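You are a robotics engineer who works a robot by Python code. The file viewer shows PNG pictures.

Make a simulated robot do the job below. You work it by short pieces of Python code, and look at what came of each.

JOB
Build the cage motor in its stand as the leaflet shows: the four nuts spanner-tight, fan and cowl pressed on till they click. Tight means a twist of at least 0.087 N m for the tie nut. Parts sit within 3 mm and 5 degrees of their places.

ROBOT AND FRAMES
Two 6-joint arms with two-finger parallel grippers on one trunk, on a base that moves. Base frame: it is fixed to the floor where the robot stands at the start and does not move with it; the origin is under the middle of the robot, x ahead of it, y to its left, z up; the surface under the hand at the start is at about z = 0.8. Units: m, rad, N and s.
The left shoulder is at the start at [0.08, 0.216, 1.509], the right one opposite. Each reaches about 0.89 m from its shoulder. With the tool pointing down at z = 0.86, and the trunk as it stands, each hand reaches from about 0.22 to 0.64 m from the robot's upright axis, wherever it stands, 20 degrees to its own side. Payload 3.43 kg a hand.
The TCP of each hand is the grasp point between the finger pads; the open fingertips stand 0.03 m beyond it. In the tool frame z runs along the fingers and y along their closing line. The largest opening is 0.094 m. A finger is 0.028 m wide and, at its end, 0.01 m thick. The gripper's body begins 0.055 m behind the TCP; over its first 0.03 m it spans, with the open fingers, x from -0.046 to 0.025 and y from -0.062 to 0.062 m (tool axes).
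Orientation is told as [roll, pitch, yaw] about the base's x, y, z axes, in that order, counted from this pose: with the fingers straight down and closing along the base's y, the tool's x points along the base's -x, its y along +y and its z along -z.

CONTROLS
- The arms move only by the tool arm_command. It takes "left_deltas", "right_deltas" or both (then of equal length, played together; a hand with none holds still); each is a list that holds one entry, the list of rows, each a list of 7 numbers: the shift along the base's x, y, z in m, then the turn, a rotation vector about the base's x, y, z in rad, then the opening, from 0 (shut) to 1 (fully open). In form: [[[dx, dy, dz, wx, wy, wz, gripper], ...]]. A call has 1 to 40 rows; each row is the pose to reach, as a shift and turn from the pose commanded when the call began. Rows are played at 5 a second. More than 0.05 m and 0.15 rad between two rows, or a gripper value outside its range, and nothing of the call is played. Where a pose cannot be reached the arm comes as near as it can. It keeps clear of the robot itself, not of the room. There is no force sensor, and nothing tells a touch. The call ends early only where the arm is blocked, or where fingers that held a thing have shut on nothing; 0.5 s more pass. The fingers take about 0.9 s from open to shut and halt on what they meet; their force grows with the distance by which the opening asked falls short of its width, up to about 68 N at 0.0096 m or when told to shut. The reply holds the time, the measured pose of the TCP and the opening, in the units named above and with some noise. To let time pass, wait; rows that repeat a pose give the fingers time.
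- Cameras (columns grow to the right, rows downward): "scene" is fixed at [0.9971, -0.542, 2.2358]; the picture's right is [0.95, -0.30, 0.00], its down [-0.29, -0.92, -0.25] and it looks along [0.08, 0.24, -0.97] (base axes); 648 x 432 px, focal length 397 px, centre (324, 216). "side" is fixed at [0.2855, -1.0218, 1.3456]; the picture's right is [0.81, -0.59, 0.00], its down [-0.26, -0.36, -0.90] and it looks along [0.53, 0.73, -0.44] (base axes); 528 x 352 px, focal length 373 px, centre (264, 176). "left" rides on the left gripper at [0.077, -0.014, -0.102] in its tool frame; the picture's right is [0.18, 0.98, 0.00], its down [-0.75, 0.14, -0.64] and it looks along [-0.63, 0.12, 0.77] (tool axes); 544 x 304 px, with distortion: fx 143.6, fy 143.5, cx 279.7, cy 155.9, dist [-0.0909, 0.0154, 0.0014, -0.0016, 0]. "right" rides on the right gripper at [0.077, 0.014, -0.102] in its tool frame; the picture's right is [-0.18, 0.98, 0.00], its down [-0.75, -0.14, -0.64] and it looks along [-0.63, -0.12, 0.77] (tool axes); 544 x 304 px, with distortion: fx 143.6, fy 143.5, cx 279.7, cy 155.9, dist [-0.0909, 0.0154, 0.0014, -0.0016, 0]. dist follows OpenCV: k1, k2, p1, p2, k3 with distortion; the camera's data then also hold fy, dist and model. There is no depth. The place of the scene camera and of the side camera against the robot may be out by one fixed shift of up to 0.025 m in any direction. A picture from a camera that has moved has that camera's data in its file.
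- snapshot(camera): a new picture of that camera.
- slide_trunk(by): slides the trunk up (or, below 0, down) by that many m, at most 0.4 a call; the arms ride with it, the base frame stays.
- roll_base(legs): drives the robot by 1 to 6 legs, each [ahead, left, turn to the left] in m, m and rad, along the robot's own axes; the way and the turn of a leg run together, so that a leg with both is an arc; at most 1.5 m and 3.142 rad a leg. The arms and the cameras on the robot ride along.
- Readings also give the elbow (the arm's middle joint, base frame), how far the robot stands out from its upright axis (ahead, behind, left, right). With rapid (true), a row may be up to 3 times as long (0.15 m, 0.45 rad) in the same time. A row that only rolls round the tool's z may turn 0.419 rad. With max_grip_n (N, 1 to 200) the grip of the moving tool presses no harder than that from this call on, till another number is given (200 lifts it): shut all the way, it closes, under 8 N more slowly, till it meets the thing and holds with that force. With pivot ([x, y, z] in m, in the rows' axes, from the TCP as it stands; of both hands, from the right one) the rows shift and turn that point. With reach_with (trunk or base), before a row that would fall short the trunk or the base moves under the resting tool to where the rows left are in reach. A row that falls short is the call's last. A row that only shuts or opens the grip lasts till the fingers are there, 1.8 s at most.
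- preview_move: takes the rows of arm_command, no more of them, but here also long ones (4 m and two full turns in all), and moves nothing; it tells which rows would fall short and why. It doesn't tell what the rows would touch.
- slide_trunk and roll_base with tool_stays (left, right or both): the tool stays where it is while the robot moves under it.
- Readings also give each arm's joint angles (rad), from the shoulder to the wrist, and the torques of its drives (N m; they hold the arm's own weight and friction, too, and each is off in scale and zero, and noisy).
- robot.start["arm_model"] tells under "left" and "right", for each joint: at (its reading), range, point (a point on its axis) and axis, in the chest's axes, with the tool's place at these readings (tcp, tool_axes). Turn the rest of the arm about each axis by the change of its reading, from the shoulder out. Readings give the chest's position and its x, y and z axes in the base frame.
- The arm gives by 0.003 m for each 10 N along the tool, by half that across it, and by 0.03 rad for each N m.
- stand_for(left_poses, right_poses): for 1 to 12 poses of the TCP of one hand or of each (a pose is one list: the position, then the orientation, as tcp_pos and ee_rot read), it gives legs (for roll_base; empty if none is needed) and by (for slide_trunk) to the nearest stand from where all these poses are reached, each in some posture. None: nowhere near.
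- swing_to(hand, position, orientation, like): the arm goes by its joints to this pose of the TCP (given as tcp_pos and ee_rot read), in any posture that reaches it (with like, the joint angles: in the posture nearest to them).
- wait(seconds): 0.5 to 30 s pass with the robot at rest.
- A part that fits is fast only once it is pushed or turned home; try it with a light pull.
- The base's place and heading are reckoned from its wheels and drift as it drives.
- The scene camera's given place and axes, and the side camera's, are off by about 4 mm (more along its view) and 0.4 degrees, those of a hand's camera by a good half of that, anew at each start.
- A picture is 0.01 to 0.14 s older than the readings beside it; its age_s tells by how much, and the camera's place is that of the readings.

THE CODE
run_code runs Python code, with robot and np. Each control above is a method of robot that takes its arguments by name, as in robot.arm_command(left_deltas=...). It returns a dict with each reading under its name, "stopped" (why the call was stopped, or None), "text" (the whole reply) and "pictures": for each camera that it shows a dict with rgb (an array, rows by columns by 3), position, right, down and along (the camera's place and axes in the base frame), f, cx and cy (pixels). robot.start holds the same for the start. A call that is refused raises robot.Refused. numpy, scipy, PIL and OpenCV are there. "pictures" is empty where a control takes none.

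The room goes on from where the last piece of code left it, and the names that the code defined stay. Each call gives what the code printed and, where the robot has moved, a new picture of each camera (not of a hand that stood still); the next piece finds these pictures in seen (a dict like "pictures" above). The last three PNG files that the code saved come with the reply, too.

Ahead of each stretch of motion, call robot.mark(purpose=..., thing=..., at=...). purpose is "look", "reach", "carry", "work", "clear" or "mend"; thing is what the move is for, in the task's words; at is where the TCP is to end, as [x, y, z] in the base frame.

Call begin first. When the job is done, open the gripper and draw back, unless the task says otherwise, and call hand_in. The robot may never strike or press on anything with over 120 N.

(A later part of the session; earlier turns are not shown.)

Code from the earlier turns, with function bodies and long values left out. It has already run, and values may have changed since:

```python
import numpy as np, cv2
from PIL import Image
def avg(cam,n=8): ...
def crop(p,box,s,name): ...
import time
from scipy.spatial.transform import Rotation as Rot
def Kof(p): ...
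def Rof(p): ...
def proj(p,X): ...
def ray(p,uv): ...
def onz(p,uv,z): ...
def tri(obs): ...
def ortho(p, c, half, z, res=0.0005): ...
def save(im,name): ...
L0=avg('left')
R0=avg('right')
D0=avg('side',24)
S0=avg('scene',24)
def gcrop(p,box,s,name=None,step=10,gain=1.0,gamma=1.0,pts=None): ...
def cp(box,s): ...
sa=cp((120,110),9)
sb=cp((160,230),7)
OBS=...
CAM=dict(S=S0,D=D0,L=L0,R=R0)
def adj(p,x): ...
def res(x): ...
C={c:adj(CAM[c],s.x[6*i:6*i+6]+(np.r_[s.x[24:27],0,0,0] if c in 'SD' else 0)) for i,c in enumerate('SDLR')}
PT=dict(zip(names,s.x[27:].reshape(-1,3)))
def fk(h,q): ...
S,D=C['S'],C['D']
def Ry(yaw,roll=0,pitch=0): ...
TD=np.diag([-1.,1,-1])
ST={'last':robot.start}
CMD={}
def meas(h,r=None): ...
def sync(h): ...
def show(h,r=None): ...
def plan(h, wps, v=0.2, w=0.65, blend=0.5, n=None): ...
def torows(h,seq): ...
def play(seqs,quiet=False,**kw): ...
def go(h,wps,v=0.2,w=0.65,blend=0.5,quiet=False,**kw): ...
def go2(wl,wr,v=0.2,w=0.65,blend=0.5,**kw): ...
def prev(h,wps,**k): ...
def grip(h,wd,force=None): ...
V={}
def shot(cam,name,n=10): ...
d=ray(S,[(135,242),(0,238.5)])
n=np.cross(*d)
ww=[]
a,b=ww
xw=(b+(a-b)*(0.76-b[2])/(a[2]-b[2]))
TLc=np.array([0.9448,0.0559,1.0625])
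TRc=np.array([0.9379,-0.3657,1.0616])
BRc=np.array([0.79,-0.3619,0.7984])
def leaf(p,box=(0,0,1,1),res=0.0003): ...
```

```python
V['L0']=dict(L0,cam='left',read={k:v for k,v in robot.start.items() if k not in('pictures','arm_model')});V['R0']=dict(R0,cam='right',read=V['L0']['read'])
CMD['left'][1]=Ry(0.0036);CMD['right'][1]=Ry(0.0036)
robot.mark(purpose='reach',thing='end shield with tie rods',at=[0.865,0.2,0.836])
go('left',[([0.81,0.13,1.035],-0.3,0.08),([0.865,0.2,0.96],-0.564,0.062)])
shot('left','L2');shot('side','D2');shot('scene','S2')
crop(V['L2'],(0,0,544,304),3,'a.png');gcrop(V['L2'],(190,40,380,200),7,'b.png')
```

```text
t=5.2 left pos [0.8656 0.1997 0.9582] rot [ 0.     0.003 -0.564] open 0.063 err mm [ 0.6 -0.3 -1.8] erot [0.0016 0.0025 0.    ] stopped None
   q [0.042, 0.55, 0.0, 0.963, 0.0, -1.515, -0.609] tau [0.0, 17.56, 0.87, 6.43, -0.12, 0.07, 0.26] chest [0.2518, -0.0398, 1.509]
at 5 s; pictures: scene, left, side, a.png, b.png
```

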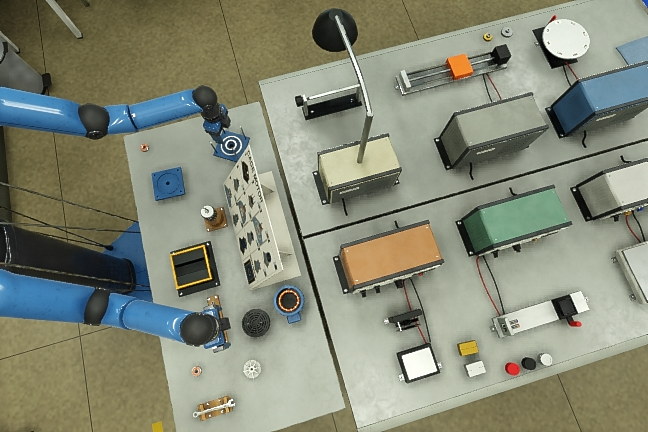

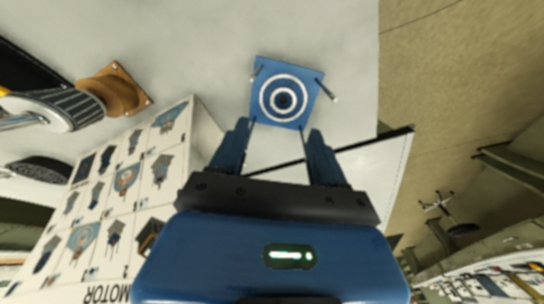

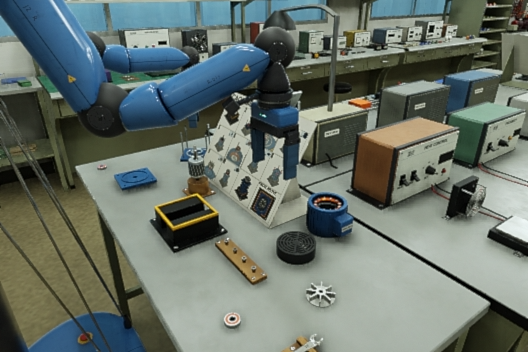

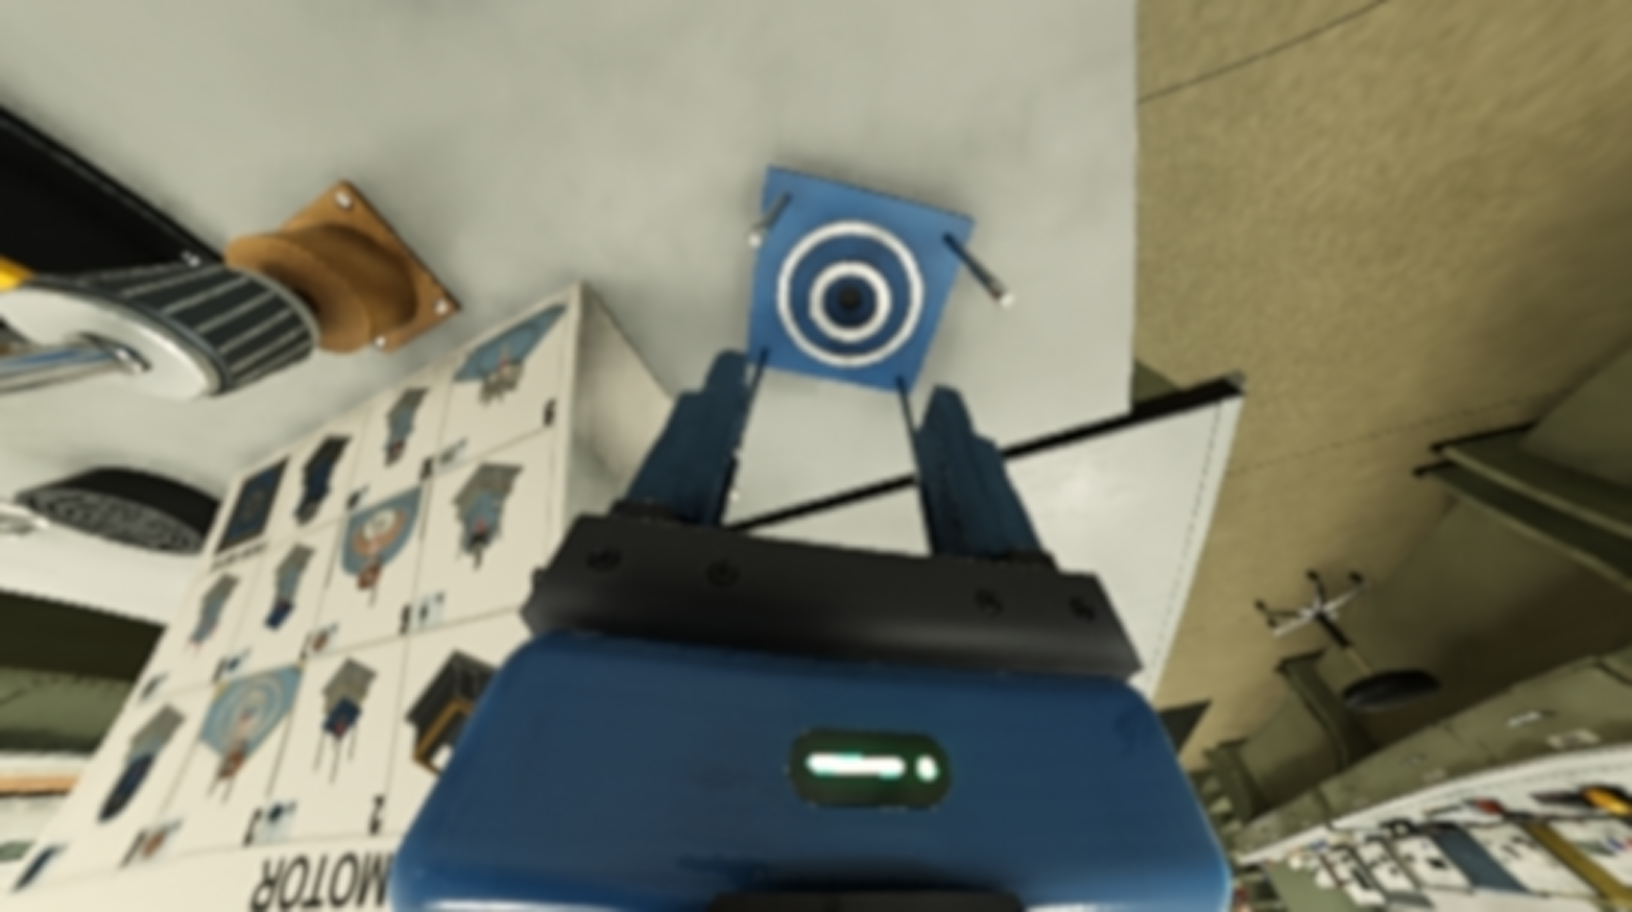

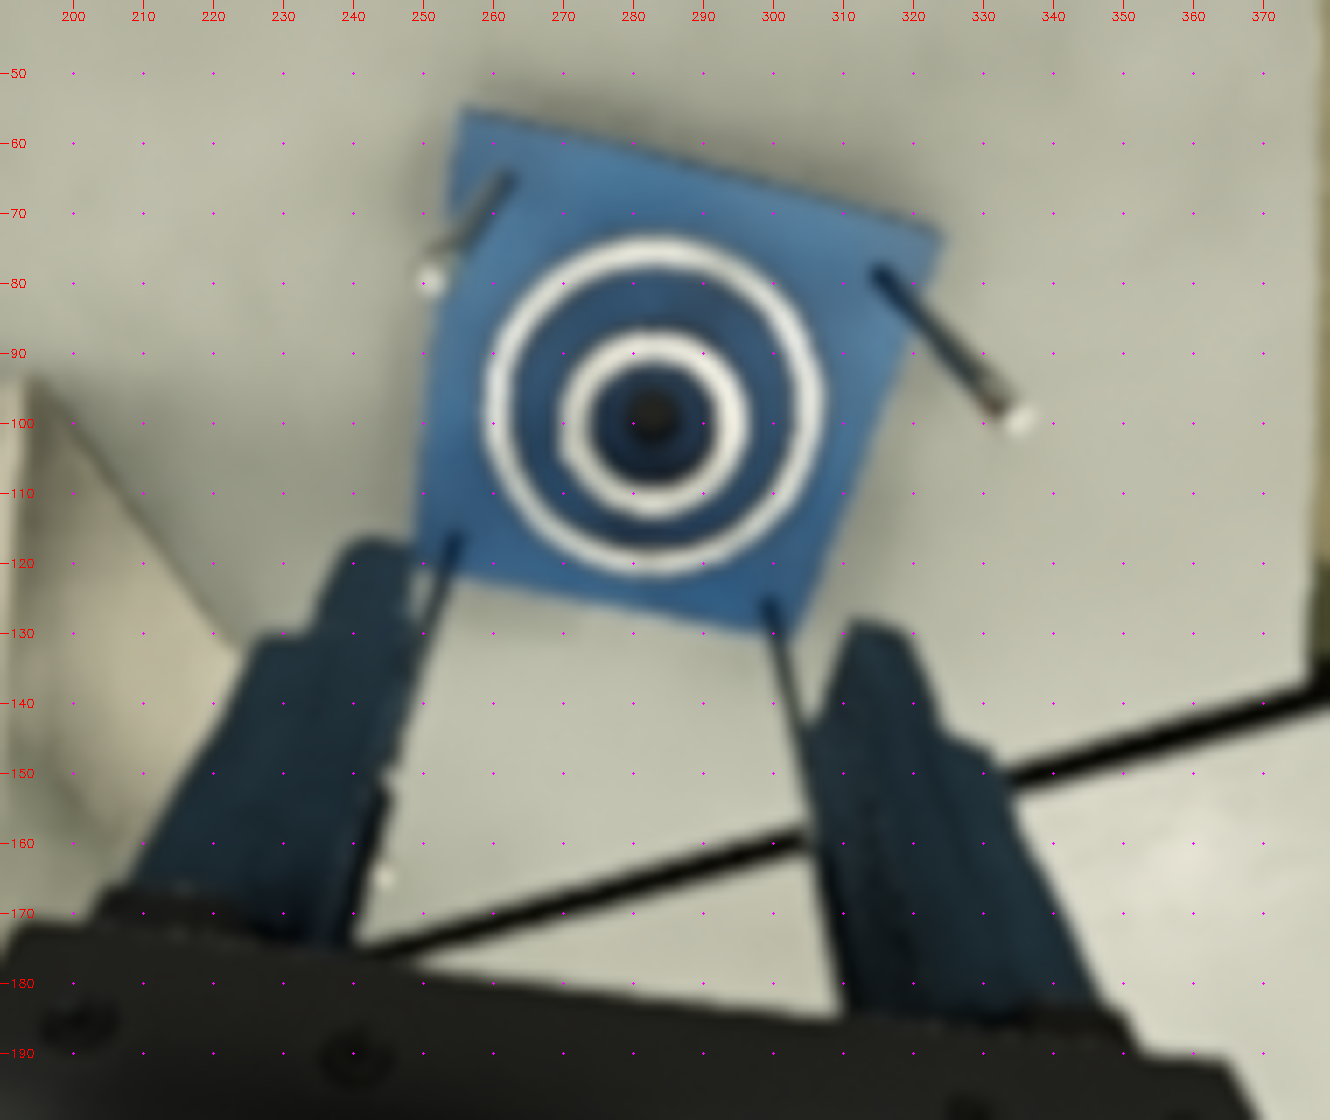

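```python
CH=np.array([0.2505,-0.0398,1.5086]);CHY=0.0036
def toolinfo(p,base=None):
    h=p['cam'];r=p['read'];t,R=meas(h,r);M=R.as_matrix()@TD
    f,F,_=fk(h,r[h+'_joint angles'])
    Rc=Ry(CHY if base is None else 0).as_matrix(); f=Rc@f+(CH if base is None else base); F=Rc@F
    print('cam in tcp',M.T@(p['position']-t),'in fk',F.T@(p['position']-f),'fk-tcp',(f-t)*1e3,Rot.from_matrix(F@M.T).as_rotvec(),'rot cam/fk',Rot.from_matrix(F.T@Rof(p)).as_rotvec(),r['trunk travel left (down, up)'])
for k in ['L0','R0']: toolinfo(V[k],np.array([0,0,1.5086]))
for k in ['L1','L2','R1']: toolinfo(V[k])
q=cp((190,40),7);p=V['L2']
cs=onz(p,[q(464,104),q(947,230),q(795,641),q(410,566)],0.803);print(cs,cs.mean(0),np.linalg.norm(cs-np.roll(cs,1,0),axis=1))
cs=onz(p,[q(507,181),q(881,274),q(770,605),q(454,541)],0.803);print(cs,cs.mean(0),np.linalg.norm(cs-np.roll(cs,1,0),axis=1))
for z in [0.806,0.81,0.815,0.82]:
    a=onz(p,[q(482,405),q(826,405),q(654,234),q(654,577)],z);b=onz(p,[q(558,424),q(750,424),q(654,329),q(654,519)],z)
    print(z,a.mean(0),np.linalg.norm(a[0]-a[1]),np.linalg.norm(a[2]-a[3]),(a[2]+a[3])/2,'|',b.mean(0),np.linalg.norm(b[0]-b[1]),(b[2]+b[3])/2)
print(onz(p,[q(430,283),q(1018,420),q(383,878)],0.911))
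```

```text
cam in tcp [ 0.0773 -0.0159 -0.1014] in fk [ 0.0757 -0.0158 -0.1003] fk-tcp [-1.5846 -0.018   1.1437] [ 0.002  -0.0002 -0.0011] rot cam/fk [-0.5808 -0.481   1.3262] [-0.84, 0.0]
cam in tcp [ 0.0773  0.0132 -0.1043] in fk [ 0.0766  0.0138 -0.1034] fk-tcp [-0.7061 -0.6606  0.9195] [-0.0002 -0.0003 -0.    ] rot cam/fk [-0.5041 -0.6101  1.6758] [-0.84, 0.0]
cam in tcp [ 0.0778 -0.0161 -0.1029] in fk [ 0.0776 -0.0156 -0.1032] fk-tcp [-0.0291 -0.5117 -0.1563] [ 0.     -0.0012 -0.0005] rot cam/fk [-0.5788 -0.4815  1.3256] [-0.84, 0.0]
cam in tcp [ 0.0759 -0.0142 -0.1027] in fk [ 0.0743 -0.0145 -0.102 ] fk-tcp [-1.1726  0.9679  0.8206] [-0.0017 -0.0007  0.0005] rot cam/fk [-0.5793 -0.4806  1.3274] [-0.84, 0.0]
cam in tcp [ 0.0754  0.014  -0.1047] in fk [ 0.0763  0.0142 -0.1041] fk-tcp [ 0.6275 -0.0514  0.3195] [ 0.0018  0.0027 -0.0004] rot cam/fk [-0.5052 -0.6085  1.6766] [-0.84, 0.0]
[[0.7937 0.1895 0.803 ]
 [0.8569 0.2821 0.803 ]
 [0.9499 0.2178 0.803 ]
 [0.8868 0.1247 0.803 ]] [0.8718 0.2035 0.803 ] [0.1134 0.1121 0.113  0.1125]
[[0.811  0.1915 0.803 ]
 [0.861  0.2652 0.803 ]
 [0.9359 0.2144 0.803 ]
 [0.8848 0.1396 0.803 ]] [0.8732 0.2027 0.803 ] [0.0902 0.089  0.0904 0.0905]
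0.806 [0.8716 0.2035 0.806 ] 0.08604813180507404 0.0866225898347698 [0.8736 0.2027 0.806 ] | [0.8748 0.2022 0.806 ] 0.048486063356153485 [0.8755 0.202  0.806 ]
0.81 [0.8704 0.2039 0.81  ] 0.08469888630440649 0.08526433676013599 [0.8724 0.2031 0.81  ] | [0.8736 0.2026 0.81  ] 0.047725795800588486 [0.8742 0.2024 0.81  ]
0.815 [0.8689 0.2044 0.815 ] 0.08301232942857201 0.08356652041684373 [0.8708 0.2036 0.815 ] | [0.872  0.2031 0.815 ] 0.04677546135613236 [0.8726 0.2029 0.815 ]
0.82 [0.8674 0.2049 0.82  ] 0.08132577255273761 0.08186870407355157 [0.8693 0.2041 0.82  ] | [0.8704 0.2036 0.82  ] 0.04582512691167622 [0.871  0.2034 0.82  ]
[[0.8113 0.1915 0.911 ]
 [0.8601 0.2642 0.911 ]
 [0.907  0.128  0.911 ]]
at 5 s; pictures: none, as the robot has not moved
```

```python
TR=[0.0]
def trunk(by,stays=None):
    kw={} if stays is None else dict(tool_stays=stays)
    r=robot.slide_trunk(by=by,**kw); ST['last']=r; TR[0]+=by
    for h in CMD:
        if stays not in (h,'both'): CMD[h][0]=CMD[h][0]+[0,0,by]
    show('left');show('right');print(r['trunk travel left (down, up)'])
trunk(-0.06)
shot('left','L3');shot('right','R3');shot('side','D3')
gcrop(V['L3'],(190,40,380,200),7,'b.png')
for k in ['L3','R3']: toolinfo(V[k])
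```

```text
t=6.5 left pos [0.867  0.1991 0.9   ] rot [ 0.002  0.001 -0.566] open 0.063 err mm [ 2.  -0.9 -0. ] erot [ 0.0022 -0.0002 -0.002 ] stopped None
   q [0.04, 0.548, 0.0, 0.97, -0.002, -1.517, -0.607] tau [-0.76, 17.63, 0.45, 5.69, -0.1, 0.09, 0.2] chest [0.2523, -0.0394, 1.447]
t=6.5 right pos [ 0.7267 -0.4651  1.0082] rot [-0.002 -0.001  0.004] open 0.0939 err mm [ 1.3 -0.2  1.1] erot [-0.002  -0.001   0.0004] stopped None
   q [0.49, 0.302, 0.0, 1.698, 0.0, -2.0, -0.49] tau [0.43, 17.56, 1.96, 4.49, 0.19, 0.03, -0.04] chest [0.2523, -0.0394, 1.447]
[-0.78, 0.06]
cam in tcp [ 0.077  -0.0153 -0.101 ] in fk [ 0.0746 -0.0148 -0.0409] fk-tcp [-2.2357  0.9204 60.1547] [-0.0002 -0.0009  0.0024] rot cam/fk [-0.581  -0.4817  1.3238] [-0.78, 0.06]
cam in tcp [ 0.0761  0.014  -0.103 ] in fk [ 0.076   0.0132 -0.0437] fk-tcp [-0.2536  0.9391 59.2195] [ 0.0018  0.0007 -0.0004] rot cam/fk [-0.5059 -0.6098  1.6761] [-0.78, 0.06]
at 6 s; pictures: scene, right, left, side, b.png
```

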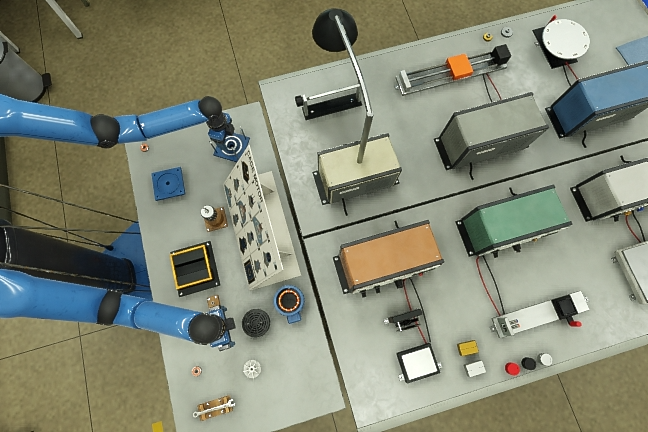

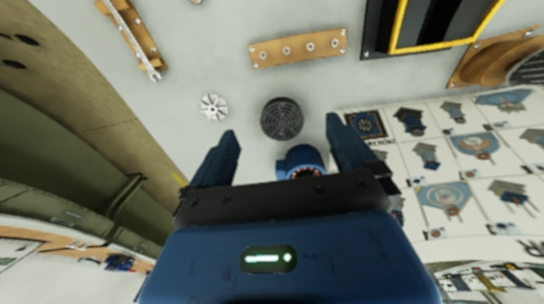

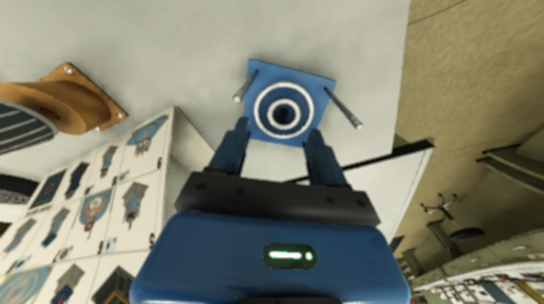

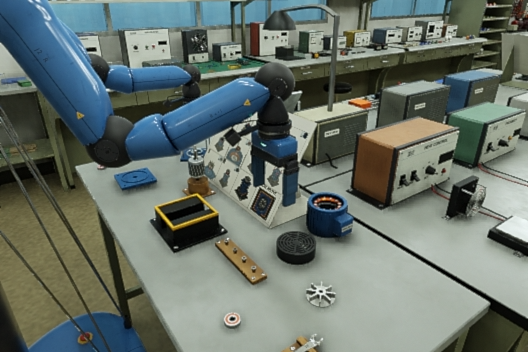

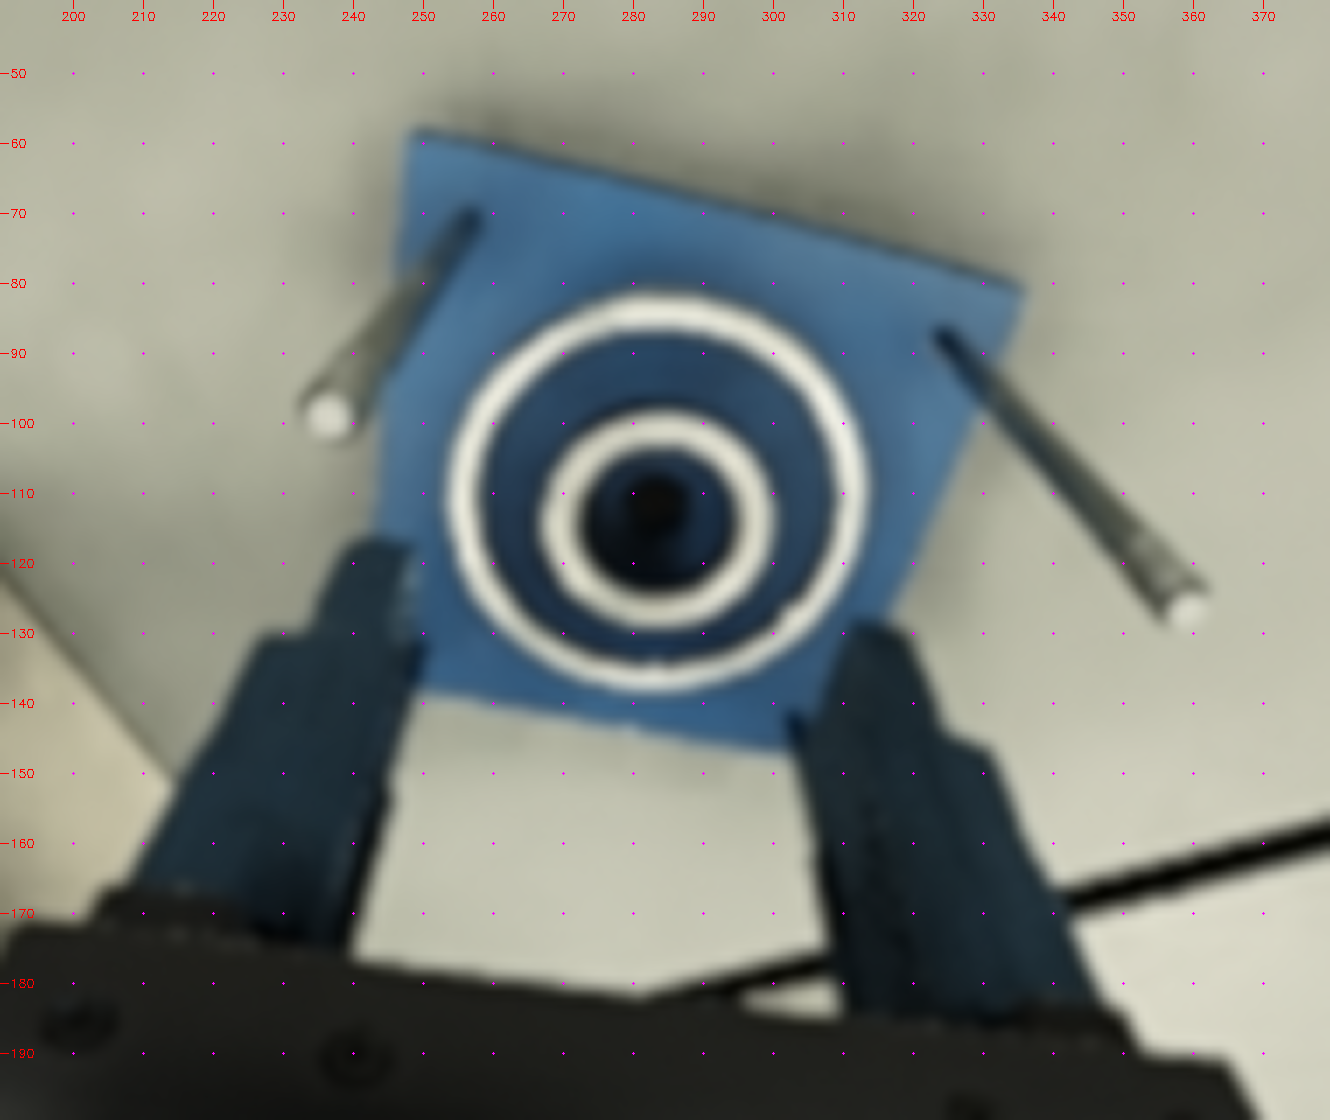

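```python
src=r'''
import numpy as np, cv2
from scipy.spatial.transform import Rotation as Rot
from scipy.ndimage import map_coordinates, spline_filter
class Tr(dict):
    used=None
    def __getitem__(s,k):
        if s.used is not None: s.used.add(k)
        return dict.__getitem__(s,k)
P=Tr();PRI={};BLK={};SIG={}
def par(name,val,sig,reset=False):
    if name not in P or reset: P[name]=float(val)
    PRI[name]=(float(val),sig)
def pars(pre,reset=False,**kw):
    for k,(v,s) in kw.items(): par(pre+'.'+k,v,s,reset)
def par6(pre,sp,sr,reset=False):
    for i in range(6): par(f'{pre}.{i}',0,sp if i<3 else sr,reset)
def v6(pre): return np.array([P[f'{pre}.{i}'] for i in range(6)])
def rv(w): return cv2.Rodrigues(np.asarray(w,float))[0]
def lg(M): return Rot.from_matrix(M).as_rotvec()
HE={'left':(np.array([0.077,-0.0153,-0.102]),rv([-0.580,-0.4812,1.3258])),'right':(np.array([0.0763,0.0137,-0.1038]),rv([-0.505,-0.6095,1.6762]))}
for h in HE: par6('he_'+h,.0025,.005);par6('hg_'+h,.002,.003)
for c in ['left','right','scene','side']: pars('k_'+c,cx=(-.25,.4),cy=(-.25,.4),b=(0,.3))
def tool(n):
    p=V[n];x=v6('v_'+n);t=p['t0']+x[:3];M=rv(x[3:])@p['M0']
    return t,M
def cam(n):
    p=V[n];c=p['cam'];q={k:p[k] for k in ('f','fy','dist','rgb') if k in p}
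    q['cx']=p['cx']+P[f'k_{c}.cx'];q['cy']=p['cy']+P[f'k_{c}.cy']
    if c in HE:
        t,M=tool(n);x=v6('he_'+c)
        pos=t+M@(HE[c][0]+x[:3]);R=M@rv(x[3:])@HE[c][1]
        if p.get('pre'):
            x=v6('pre');A=rv(x[3:]);pos=A@(pos-[0,0,1.1])+[0,0,1.1]+x[:3];R=A@R
    else:
        x=v6('c_'+c);pos=p['position']+x[:3];R=rv(x[3:])@Rof(p)
    q['position']=pos;q['right'],q['down'],q['along']=R.T
    return q
def addview(n,free=True):
    p=V[n];h=p['cam']
    if h not in HE: return
    r=p['read'];t,R=meas(h,r);p['t0']=t;p['M0']=R.as_matrix()@TD
    par6('v_'+n,.0007,.0016,True)
    F=Ry(0 if p.get('pre') else CHY).as_matrix()@fk(h,r[h+'_joint angles'])[1]
    def f():
        t,M=tool(n);x=v6('hg_'+h)
        o=[(t+M@(HE[h][0]+x[:3])-p['position'])/.001,lg(M@rv(x[3:])@HE[h][1]@Rof(p).T)/.001,lg(M@F.T)/.0015]
        if free and 'cmd' in p: o+=[(t-p['cmd'][0])/.001]
        return np.concatenate(o)
    BLK[(n,'pose')]=f
lum=lambda c:c@np.array([.3,.55,.15])
CL=dict(any=lambda c:True,
 table=lambda c:lum(c)>85 and c.max()-c.min()<0.27*c.max(),
 dark=lambda c:lum(c)<85 and c.max()-c.min()<22 and c[2]-c[0]<7,
 dim=lambda c:lum(c)<125,
 blue=lambda c:c[2]-c[0]>22 and c[2]>70,
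 anyblue=lambda c:c[2]-c[0]>12,
 yellow=lambda c:c[0]-c[2]>55 and c[0]>130,
 wood=lambda c:c[0]-c[2]>28 and c[0]-c[1]>8,
 white=lambda c:lum(c)>130,
 floor=lambda c:c[0]-c[2]>22 and lum(c)<160)
def pz(o):
    return np.array([P[o+'.x'],P[o+'.y'],P[o+'.z']]),rv([P[o+'.rx'],P[o+'.ry'],0])@rv([0,0,P[o+'.a']]) if o+'.rx' in P else rv([0,0,P[o+'.a']])
def obj(o,x,y,z,a,tilt=0,sp=.02,sz=.01,sa=.1,reset=True):
    pars(o,reset,x=(x,sp),y=(y,sp),z=(z,sz),a=(a,sa))
    if tilt: pars(o,reset,rx=(0,tilt),ry=(0,tilt))
def W(o,X,n=None):
    t,M=pz(o);X=np.asarray(X,float)@M.T+t
    if o.startswith('@'):
        t,M=tool(n);X=X@(M@TD).T+t
    return X
def g(v): return P[v] if isinstance(v,str) else (v() if callable(v) else v)
def rect(hx,hy,zs,n=14,sides=(0,1,2,3),sgn=1,lim=.88):
    s=np.linspace(-lim,lim,n);o=np.ones(n)
    U=[np.c_[o,s],np.c_[s,o],np.c_[-o,s],np.c_[s,-o]];NN=[[1,0,0],[0,1,0],[-1,0,0],[0,-1,0]]
    U=np.vstack([U[i] for i in sides]);N=np.repeat(np.array([NN[i] for i in sides],float),n,0)*sgn;T=np.cross([0,0,1],N)
    return lambda c=None:([np.c_[U*[g(hx),g(hy)],np.full(len(U),g(z))] for z in zs],T,N)
def circ(r,zs,n=36,a0=0,a1=360,sgn=1,c=(0,0)):
    a=np.radians(np.linspace(a0,a1,n,endpoint=(a1-a0)<360));N=np.c_[np.cos(a),np.sin(a),0*a];T=np.cross([0,0,1],N)
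    return lambda cc=None:([N*g(r)+[g(c[0]),g(c[1]),g(z)] for z in zs],T,N*sgn)
def cyl(r,z0,z1,n=8,c=(0,0)):
    def f(cc):
        o=np.array([g(c[0]),g(c[1]),0]);d=cc-o;d[2]=0;L=np.linalg.norm(d);d/=L;e=np.array([-d[1],d[0],0]);R=g(r);k=min(R/L,.99);m=np.sqrt(1-k*k)
        N=np.repeat([d*k+e*m,d*k-e*m],n,0);z=np.tile(np.linspace(g(z0),g(z1),n),2)
        return [o+N*R+np.outer(z,[0,0,1])],np.tile([0,0,1.],(2*n,1)),N
    return f
def camloc(o,n,c):
    A=W(o,np.r_[np.zeros((1,3)),np.eye(3)],n);return (A[1:]-A[0])@(c['position']-A[0])
MEAS={}
def edge(n,o,key,geo,cin,cout,R=2.0,d=1.5,sig=.3,thr=18,pol=0,mask=None,neff=12):
    p=V[n];c=cam(n);Xs,T,N=geo(camloc(o,n,c))
    BLK.pop((n,o,key),None);MEAS.pop((n,o,key),None)
    if 'spl' not in p: p['spl']=[spline_filter(p['rgb'][...,i].astype(float),3) for i in range(3)]
    us=[proj(c,W(o,X,n)) for X in Xs];t=proj(c,W(o,Xs[0]+1e-4*T,n))-us[0];nn=proj(c,W(o,Xs[0]+1e-4*N,n))-us[0]
    m=np.c_[-t[:,1],t[:,0]];m/=np.linalg.norm(m,axis=1,keepdims=True)+1e-12;m*=np.sign((m*nn).sum(1))[:,None]
    k=np.argmax([(u*m).sum(1) for u in us],0);u=np.array(us)[k,np.arange(len(k))]
    Xc=(W(o,Xs[0],n)-c['position'])@Rof(c);H,Wd=p['rgb'].shape[:2]
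    ok=(u[:,0]>4)&(u[:,0]<Wd-5)&(u[:,1]>4)&(u[:,1]<H-5)&(np.hypot(Xc[:,0],Xc[:,1])<2.0*Xc[:,2])
    if mask is not None: ok&=mask(u)
    ts=np.arange(-R-d-.5,R+d+.51,.125);idx=[];M=[];ct=[];kd=int(round(d/.125))
    for i in np.where(ok)[0]:
        xy=u[i]+ts[:,None]*m[i];pr=np.stack([map_coordinates(s,[xy[:,1],xy[:,0]],order=3,prefilter=False,mode='nearest') for s in p['spl']],1)
        gm=np.zeros(len(ts));gm[4:-4]=np.linalg.norm(pr[8:]-pr[:-8],axis=1);best=None
        for j in range(kd+4,len(ts)-kd-4):
            if gm[j]>=gm[j-1] and gm[j]>gm[j+1]:
                a,b=pr[j-kd],pr[j+kd]
                if np.linalg.norm(a-b)>thr and CL[cin](a) and CL[cout](b) and pol*(lum(b)-lum(a))>=0 and (best is None or gm[j]>gm[best]): best=j
        if best is None: continue
        j=best;tt=ts[j]+.125*.5*(gm[j-1]-gm[j+1])/(gm[j-1]-2*gm[j]+gm[j+1]);a,b=lum(pr[j-kd]),lum(pr[j+kd])
        idx.append(i);M.append(u[i]+tt*m[i]);ct.append((b-a)/(b+a))
    if len(idx)<3: return 0
    idx=np.array(idx);M=np.array(M);ct=np.array(ct);m=m[idx];k=k[idx];cn=p['cam']
    def f():
        c=cam(n);X=np.array(geo(camloc(o,n,c))[0])[k,idx]
        return (((proj(c,W(o,X,n))-M)*m).sum(1)-P[f'k_{cn}.b']*ct)/sig
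    f.w=min(1,neff/len(idx));f.rob=True
    BLK[(n,o,key)]=f;MEAS[(n,o,key)]=(M,geo);return len(idx)
def point(n,key,fn,uv,sig=.4):
    uv=np.array(uv,float)
    def f(): return (proj(cam(n),fn())-uv).ravel()/sig
    f.rob=True;BLK[(n,'pt',key)]=f
def solve(it=4,only=None,blocks=None,verbose=False):
    deps={}
    for k,f in BLK.items():
        if blocks and not blocks(k): continue
        P.used=set();f();dd=[a for a in P.used if only is None or only(a)];P.used=None
        if dd: deps[k]=dd
    names=sorted({a for d in deps.values() for a in d});ix={a:i for i,a in enumerate(names)}
    sc=np.array([PRI[a][1] for a in names])
    for _ in range(it):
        A=np.eye(len(names));b=np.array([(PRI[a][0]-P[a])/PRI[a][1] for a in names])
        for k,dd in deps.items():
            f=BLK[k];r=f();J=np.zeros((len(r),len(dd)))
            for j,a in enumerate(dd):
                v=P[a];P[a]=v+1e-6;J[:,j]=(f()-r)/1e-6*PRI[a][1];P[a]=v
            w=getattr(f,'w',1)*(1/(1+(r/1.5)**2) if getattr(f,'rob',0) else np.ones(len(r)))
            ii=[ix[a] for a in dd];A[np.ix_(ii,ii)]+=J.T@(J*w[:,None]);b[ii]-=J.T@(w*r)
        dx=np.linalg.solve(A,b)*sc
        for a,x in zip(names,dx): P[a]+=x
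    SIG.update(zip(names,np.sqrt(np.diag(np.linalg.inv(A)))*sc))
def rep(*pres):
    for pre in pres: print(pre,' '.join(f"{k[len(pre)+1:]}={P[k]*1e3:.1f}({SIG.get(k,0)*1e3:.1f})" for k in P if k.startswith(pre+'.')))
def resid(sel=None):
    o={}
    for k,f in BLK.items():
        if sel is None or sel(k):
            r=f();o.setdefault(k[0],[]).append(f"{'/'.join(map(str,k[1:]))}:{len(r)}:{np.median(abs(r))*1.48:.1f}")
    for k,v in o.items(): print(k,' '.join(v))
def overlay(n,box,s,name,extra=None,gamma=1.0,model=True):
    c=cam(n);im=gcrop(c,box,s,None,step=20,gamma=gamma,pts=extra)
    for k,(M,geo) in MEAS.items():
        if k[0]!=n: continue
        for a in (M-box[:2]+.5)*s-.5: cv2.circle(im,(int(round(a[0])),int(round(a[1]))),2,(0,255,0),-1)
        if model:
          for X in geo(camloc(k[1],n,c))[0]:
            for a in (proj(c,W(k[1],X,n))-box[:2]+.5)*s-.5:
                if abs(a).max()<1e4: cv2.circle(im,(int(round(a[0])),int(round(a[1]))),1,(255,0,0),-1)
    if name: Image.fromarray(im).save(name)
    return im
'''
open('ba.py','w').write(src);exec(src)
V['S0']=dict(S0,cam='scene');V['D0']=dict(D0,cam='side');V['L0']['pre']=V['R0']['pre']=True
par6('pre',.005,.005);PRI['pre.2']=(0,.0003);PRI['pre.3']=PRI['pre.4']=(0,.0005)
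for c,k in [('scene','S'),('side','D')]:
    par6('c_'+c,.015,.008)
    x=np.r_[C[k]['position']-CAM[k]['position'],lg(Rof(C[k])@Rof(CAM[k]).T)]
    for i in range(6): P[f'c_{c}.{i}']=x[i]
for n in ['L0','R0','L1','R1','L2','L3','R3']: addview(n)
def fp(k): return lambda:np.array([P[f'p_{k}.{a}'] for a in 'xyz'])
vn=dict(S='S0',D='D0',L='L0',R='R0')
c3=cp((0,0),3)
MORE={'L1':dict(top_fl=(1113,108),top_fr=(995,59),scr_fl=(640,75),scr_fr=(401,30),hs_nr=(720,115),hs_nl=(812,132),rotortop=(731,193)),
 'R1':dict(scr_fr=(1061,158),nut1=(976,131),nut2=(916,140),nut3=(856,150),nut4=(797,161),fan=(665,301),hs_nr=(1328,142),hs_fr=(1287,238),hs_nl=(1431,125),stator=(908,484)),
 'L2':dict(hs_nl=(344,200),hs_fr=(381,341))}
for k in ['bearL','bearR','top_c','top_nl','top_nr','top_fl','top_fr','scr_nr','scr_nl','scr_fl','scr_fr','nut1','nut2','nut3','nut4','fan','hs_nr','hs_fr','hs_nl','stator','rotortop','tcornL']:
    for a,v in zip('xyz',PT[k]): par(f'p_{k}.{a}',v,.03)
    sg=.25 if k[:3] in('top','nut','bea','fan') else .6
    for c,uv in OBS[k].items(): point(vn[c],k,fp(k),uv,sg)
    for n in MORE:
        if k in MORE[n]: point(n,k,fp(k),c3(*MORE[n][k]),sg*1.3)
t=time.time();solve(6);print(time.time()-t)
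rep('he_left','he_right','pre','c_scene','c_side','k_left','k_right');resid()
rep(*['p_'+k for k in ['top_c','scr_nr','scr_nl','scr_fl','scr_fr','nut1','nut4','rotortop','tcornL']])
S=cam('S0');print(onz(S,[sb(69,158),sb(352,75),sb(422,386),sb(134,470)],0.802),onz(S,[sb(329,472),sb(408,454),sb(481,788),sb(397,812)],0.807),onz(S,[sa(931,871),sa(971,1047),sa(782,1100)],0.799))
```

```text
0.6462593078613281
he_left 0=1.1(1.9) 1=0.1(1.8) 2=-0.6(1.9) 3=0.5(3.6) 4=-0.8(3.9) 5=3.3(2.8)
he_right 0=1.2(2.0) 1=-0.5(2.0) 2=1.7(1.9) 3=2.4(3.2) 4=-4.9(3.7) 5=1.0(2.8)
pre 0=4.0(1.4) 1=0.4(1.6) 2=0.1(0.3) 3=-0.1(0.5) 4=-0.3(0.5) 5=4.1(2.2)
c_scene 0=14.0(8.2) 1=6.6(6.8) 2=10.2(6.6) 3=-0.9(4.5) 4=-6.8(5.5) 5=5.5(3.0)
c_side 0=20.8(5.1) 1=1.8(4.7) 2=14.0(4.9) 3=4.9(3.7) 4=-1.4(5.5) 5=2.9(3.3)
k_left cx=-239.3(382.2) cy=-261.9(384.3) b=0.0(0.0)
k_right cx=-358.4(353.6) cy=-351.2(374.1) b=0.0(0.0)
L0 pose:9:0.2 pt/bearL:2:0.3 pt/top_c:2:0.4 pt/top_nl:2:1.1 pt/top_nr:2:0.2 pt/top_fl:2:0.4 pt/top_fr:2:0.6 pt/scr_nr:2:0.3 pt/scr_nl:2:0.1 pt/scr_fl:2:0.2 pt/hs_nl:2:0.9 pt/tcornL:2:0.3
R0 pose:9:0.4 pt/bearR:2:2.1 pt/top_c:2:0.2 pt/top_nl:2:0.3 pt/top_nr:2:0.2 pt/top_fl:2:0.5 pt/top_fr:2:0.3 pt/scr_nr:2:0.6 pt/scr_nl:2:0.2 pt/nut1:2:0.1 pt/nut2:2:0.1 pt/nut3:2:0.9 pt/nut4:2:2.2 pt/hs_nr:2:0.6 pt/hs_fr:2:0.3 pt/hs_nl:2:0.7 pt/rotortop:2:0.7
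L1 pose:12:0.5 pt/top_fl:2:0.2 pt/top_fr:2:0.4 pt/scr_fl:2:0.2 pt/scr_fr:2:0.6 pt/hs_nr:2:0.9 pt/hs_nl:2:0.2 pt/rotortop:2:0.1
R1 pose:12:0.3 pt/scr_fr:2:0.2 pt/nut1:2:1.2 pt/nut2:2:0.6 pt/nut3:2:0.6 pt/nut4:2:0.6 pt/fan:2:0.9 pt/hs_nr:2:0.4 pt/hs_fr:2:0.5 pt/hs_nl:2:0.8 pt/stator:2:0.4
L2 pose:12:0.8 pt/hs_fr:2:0.3 pt/hs_nl:2:0.3
L3 pose:12:0.6
R3 pose:12:0.5
S0 pt/bearL:2:0.3 pt/bearR:2:0.4 pt/top_c:2:0.7 pt/top_nl:2:0.6 pt/top_nr:2:1.1 pt/top_fl:2:0.3 pt/top_fr:2:0.6 pt/scr_nr:2:0.5 pt/scr_nl:2:0.2 pt/scr_fl:2:0.2 pt/scr_fr:2:0.3 pt/nut1:2:1.0 pt/nut2:2:0.6 pt/nut3:2:0.7 pt/nut4:2:0.4 pt/fan:2:0.8 pt/hs_nr:2:0.4 pt/hs_fr:2:0.4 pt/stator:2:0.1 pt/rotortop:2:0.4 pt/tcornL:2:0.4
D0 pt/bearL:2:0.2 pt/bearR:2:0.6 pt/top_nl:2:0.6 pt/top_nr:2:0.7 pt/scr_nr:2:0.3 pt/scr_nl:2:0.1 pt/scr_fr:2:0.5 pt/nut1:2:0.3 pt/nut2:2:0.2 pt/nut3:2:0.6 pt/nut4:2:0.4 pt/fan:2:0.2 pt/hs_fr:2:0.7 pt/hs_nl:2:1.4 pt/stator:2:0.3 pt/rotortop:2:0.5 pt/tcornL:2:1.3
p_top_c x=602.9(2.2) y=120.7(2.4) z=818.7(2.8)
p_scr_nr x=562.4(2.2) y=-297.1(2.1) z=806.8(2.8)
p_scr_nl x=565.7(2.2) y=-145.9(2.1) z=806.6(2.8)
p_scr_fl x=693.2(2.2) y=-149.1(2.1) z=805.8(3.7)
p_scr_fr x=691.2(2.1) y=-299.2(2.0) z=807.1(2.8)
p_nut1 x=665.2(2.0) y=-363.5(2.0) z=819.4(2.6)
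p_nut4 x=663.0(2.1) y=-483.8(2.2) z=821.0(2.7)
p_rotortop x=739.8(2.0) y=-64.6(1.9) z=911.9(2.6)
p_tcornL x=469.6(3.0) y=376.2(4.9) z=798.1(4.5)
[[ 0.5522 -0.1388  0.802 ]
 [ 0.7036 -0.1394  0.802 ]
 [ 0.701  -0.3086  0.802 ]
 [ 0.5513 -0.3065  0.802 ]] [[ 0.647  -0.3375  0.807 ]
 [ 0.6873 -0.3406  0.807 ]
 [ 0.6841 -0.5093  0.807 ]
 [ 0.6419 -0.508   0.807 ]] [[ 0.7801 -0.0253  0.799 ]
 [ 0.7781 -0.1044  0.799 ]
 [ 0.6981 -0.1033  0.799 ]]
at 6 s; pictures: none, as the robot has not moved
```

```python
par('T.z',0.8,.002)
obj('st',0.628,-0.223,0.8,-0.021);obj('bd',0.664,-0.4237,0.8,-0.018);obj('ho',0.739,-0.0645,0.8,-0.02);obj('top',0.603,0.1207,0.8,-0.065);obj('low',0.8715,0.2035,0.8,-0.596);obj('tab',0.73,-0.22,0.8,-0.02,sp=.1)
def ontable(o): BLK[('con',o)]=lambda:np.array([(P[o+'.z']-P['T.z'])/.0001])
for o in ['st','bd','ho','top','low','tab']: ontable(o)
pars('dst',bx=(.075,.003),by=(.085,.003),bz=(.005,.002),o=(.062,.002),i=(.0565,.002),z1=(.053,.004),z0=(.048,.004))
pars('dbd',hx=(.02,.003),hy=(.085,.003),z=(.01,.003));pars('dho',h=(.04,.003),z=(.003,.002))
pars('dtop',z0=(.012,.004),z1=(.02,.004));pars('dl',h=(.055,.002),t=(.007,.003),r1=(.0415,.003),r2=(.037,.003),z1=(.011,.005),r3=(.023,.003),r4=(.017,.003),z2=(.02,.005),p=(.0442,.001),rz=(.116,.005),rr=(.0025,.001))
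pars('dtab',hx=(.272,.03),hy=(.6,.03))
def gmask(n):
    p=V[n]
    if p['cam'] not in HE: return None
    c=cam(n);t,M=tool(n)
    if p.get('pre'):
        x=v6('pre');A=rv(x[3:]);t=A@(t-[0,0,1.1])+[0,0,1.1]+x[:3];M=A@M
    o=p['read'][p['cam']+'_opening']/2;im=np.zeros((304,544),np.uint8)
    B=[((-.03,.026),(-.056,.056),(-.11,-.055))]
    for s in (1,-1): B+=[((-.014,.014),(s*o,s*(o+.011)),(0,.03)),((-.014,.014),(s*o,s*(o+.016)),(-.055,.008)),((-.016,.016),(s*o,s*(o+.018)),(-.07,-.045))]
    for b in B:
        X=np.stack(np.meshgrid(*[np.linspace(*a,4) for a in b]),-1).reshape(-1,3)@M.T+t
        cv2.fillConvexPoly(im,cv2.convexHull(np.round(proj(c,X)).astype(np.int32)),1)
    im=cv2.dilate(im,np.ones((5,5)))
    return lambda u: im[np.clip(u[:,1].round().astype(int),0,303),np.clip(u[:,0].round().astype(int),0,543)]==0
SG=[(1,1),(-1,1),(-1,-1),(1,-1)]
def rodc(i): return (lambda:SG[i][0]*P['dl.p'],lambda:SG[i][1]*P['dl.p'])
def static(n,R=2,which='st bd ho tab'):
    m=gmask(n);kw=dict(R=R,mask=m)
    if 'st' in which:
        edge(n,'st','base',rect('dst.bx','dst.by',[0,'dst.bz']),'dark','table',**kw)
        if V[n]['cam']!='scene':
            edge(n,'st','yo',rect('dst.o','dst.o',['dst.z0','dst.z1']),'yellow','any',d=1.1,thr=50,**kw)
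            edge(n,'st','yi',rect('dst.i','dst.i',['dst.z0','dst.z1'],sgn=-1),'yellow','dim',d=1.1,thr=50,**kw)
    if 'bd' in which: edge(n,'bd','o',rect('dbd.hx','dbd.hy',[0,'dbd.z']),'wood','table',sig=.4,**kw)
    if 'ho' in which: edge(n,'ho','o',rect('dho.h','dho.h',[0,'dho.z']),'wood','table',sig=.4,**kw)
    if 'tab' in which: edge(n,'tab','o',rect('dtab.hx','dtab.hy',[0],n=30,sides=(1,2,3),lim=.97),'table','floor',sig=.5,pol=-1,**kw)
def lowfit(n,o='low',R=2,rods=True,out='table'):
    kw=dict(R=R,mask=gmask(n))
    edge(n,o,'pl',rect('dl.h','dl.h',[0,'dl.t']),'blue',out,**kw)
    for k,r,z,s in [('a','r1','z1',1),('b','r2','z1',-1),('c','r3','z2',1),('d','r4','z2',-1)]:
        edge(n,o,k,circ('dl.'+r,['dl.'+z],sgn=s),'white','dim',d=1.2,pol=-1,thr=60,**kw)
    if rods:
        for i in range(4): edge(n,o,f'rod{i}',cyl('dl.rr',.02,.085,c=rodc(i)),'dim','any',pol=1,d=1.2,sig=.5,neff=4,**kw)
def topfit(n,o='top',R=2,out='table'):
    edge(n,o,'pl',rect('dl.h','dl.h',['dtop.z0','dtop.z1']),'blue',out,R=R,mask=gmask(n))
def rodtop(o,i,n=None): return lambda:W(o,[SG[i][0]*P['dl.p'],SG[i][1]*P['dl.p'],P['dl.rz']],n)
point('L2','rod2',rodtop('low',2),q(430,283));point('L2','rod1',rodtop('low',1),q(1018,420));point('L2','rod3',rodtop('low',3),q(383,878),.6)
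point('L3','rod2',rodtop('low',2),q(327,416));point('L3','rod1',rodtop('low',1),q(1187,610))
for k,i in [('top_fl',0),('top_nl',1),('top_nr',2),('top_fr',3)]:
    BLK[('con',k)]=(lambda k,i:lambda:(fp(k)()-W('top',[SG[i][0]*P['dl.p'],SG[i][1]*P['dl.p'],P['dtop.z1']]))/.0003)(k,i)
t=time.time()
for R in (3,2,1.5):
    for n in ['S0','D0','L0','R0','L1','R1','L2','L3','R3']: static(n,R)
    for n in ['L1','L2','L3']: lowfit(n,R=R)
    for n in ['S0','L0','R0','L1','D1']: topfit(n,R=R)
    solve(3)
print(time.time()-t)
rep('T','he_left','he_right','pre','k_left','k_right','st','dst','low','dl','top','dtop','bd','dbd','ho','dho','tab','dtab');resid(lambda k:k[1]!='pt')
overlay('L3',(190,40,380,200),7,'a.png');overlay('R3',(180,0,544,150),4,'b.png');overlay('L0',(60,50,400,170),4,'c.png')
```

```text
3.836505651473999
T z=800.2(1.3)
he_left 0=2.6(1.4) 1=-0.0(1.3) 2=-0.6(1.4) 3=-1.5(1.2) 4=-6.5(2.0) 5=2.8(2.3)
he_right 0=-0.4(1.6) 1=0.5(1.6) 2=2.2(1.4) 3=-0.8(1.3) 4=-0.7(2.0) 5=2.3(2.3)
pre 0=3.7(0.8) 1=0.0(1.0) 2=0.1(0.3) 3=-0.1(0.5) 4=-0.4(0.5) 5=4.3(1.1)
k_left cx=-529.9(211.8) cy=-372.2(301.1) b=1076.5(112.5)
k_right cx=-354.0(249.2) cy=-459.1(322.4) b=833.9(116.3)
st x=627.9(1.4) y=-221.4(1.3) z=800.3(1.3) a=-17.7(2.6)
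dst bx=75.1(0.3) by=85.1(0.3) bz=6.2(0.8) o=62.6(0.2) i=56.6(0.2) z1=55.1(0.4) z0=54.4(0.4)
low x=869.8(1.2) y=204.3(1.2) z=800.2(1.3) a=-602.1(3.1)
dl h=56.0(0.2) t=9.2(0.6) r1=40.5(0.2) r2=36.0(0.2) z1=15.1(0.5) r3=21.6(0.1) r4=16.3(0.1) z2=19.7(0.5) p=43.8(0.2) rz=111.7(0.6) rr=2.8(0.1)
top x=603.6(1.5) y=121.7(1.4) z=800.2(1.3) a=-63.1(3.8)
dtop z0=10.2(0.8) z1=19.4(0.6)
bd x=664.8(1.5) y=-422.6(1.5) z=800.2(1.3) a=-12.2(4.5)
dbd hx=20.2(0.2) hy=85.5(0.4) z=8.5(0.7)
ho x=740.3(1.2) y=-63.7(1.2) z=800.2(1.3) a=-16.9(4.6)
dho h=40.2(0.2) z=3.2(0.6)
tab x=729.0(28.3) y=-223.6(1.5) z=800.2(1.3) a=-17.2(2.5)
dtab hx=268.9(28.2) hy=596.3(1.5)
L0 pose:9:0.3 st/base:29:0.4 st/yo:41:1.1 st/yi:53:0.7 bd/o:39:0.6 ho/o:21:1.0 tab/o:36:0.3 top/pl:56:1.0
R0 pose:9:0.4 st/base:15:0.5 st/yo:23:1.2 st/yi:29:0.9 bd/o:55:0.7 ho/o:32:0.5 tab/o:21:0.2 top/pl:40:0.5
L1 pose:12:0.6 st/base:18:0.5 st/yo:15:0.6 st/yi:11:0.3 ho/o:39:0.3 tab/o:23:0.2 low/pl:32:1.0 low/a:17:1.7 low/b:18:2.1 low/c:17:0.7 low/d:25:2.3 low/rod1:9:0.6 low/rod2:14:1.1 top/pl:26:1.0
R1 pose:12:0.3 st/base:13:0.5 st/yo:27:0.7 st/yi:27:0.6 bd/o:55:2.2 ho/o:42:0.5 tab/o:23:0.3
L2 pose:12:0.8 st/base:5:0.3 ho/o:44:0.5 tab/o:12:0.5 low/pl:51:0.6 low/a:36:0.3 low/b:36:0.5 low/c:36:0.3 low/d:36:0.3 low/rod0:10:0.4 low/rod1:16:0.4 low/rod2:13:0.6 low/rod3:4:0.3
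L3 pose:12:0.6 ho/o:41:0.6 tab/o:10:0.3 low/pl:39:0.8 low/a:36:0.4 low/b:36:0.6 low/c:36:0.4 low/d:36:0.6 low/rod1:16:0.4 low/rod2:15:0.6
R3 pose:12:0.4 st/base:13:0.3 st/yo:22:0.8 st/yi:22:0.5 bd/o:51:1.7 ho/o:31:0.5 tab/o:21:0.2
con st:1:0.4 bd:1:0.1 ho:1:0.3 top:1:0.0 low:1:0.3 tab:1:0.2 top_fl:3:0.2 top_nl:3:0.5 top_nr:3:0.3 top_fr:3:0.3
S0 st/base:32:0.5 bd/o:55:1.2 ho/o:43:0.6 tab/o:59:0.5 top/pl:56:1.1
D0 st/base:37:0.5 st/yo:48:0.5 st/yi:49:0.4 bd/o:53:0.6 ho/o:21:0.5
D1 top/pl:41:0.5
at 6 s; pictures: a.png, b.png, c.png
```

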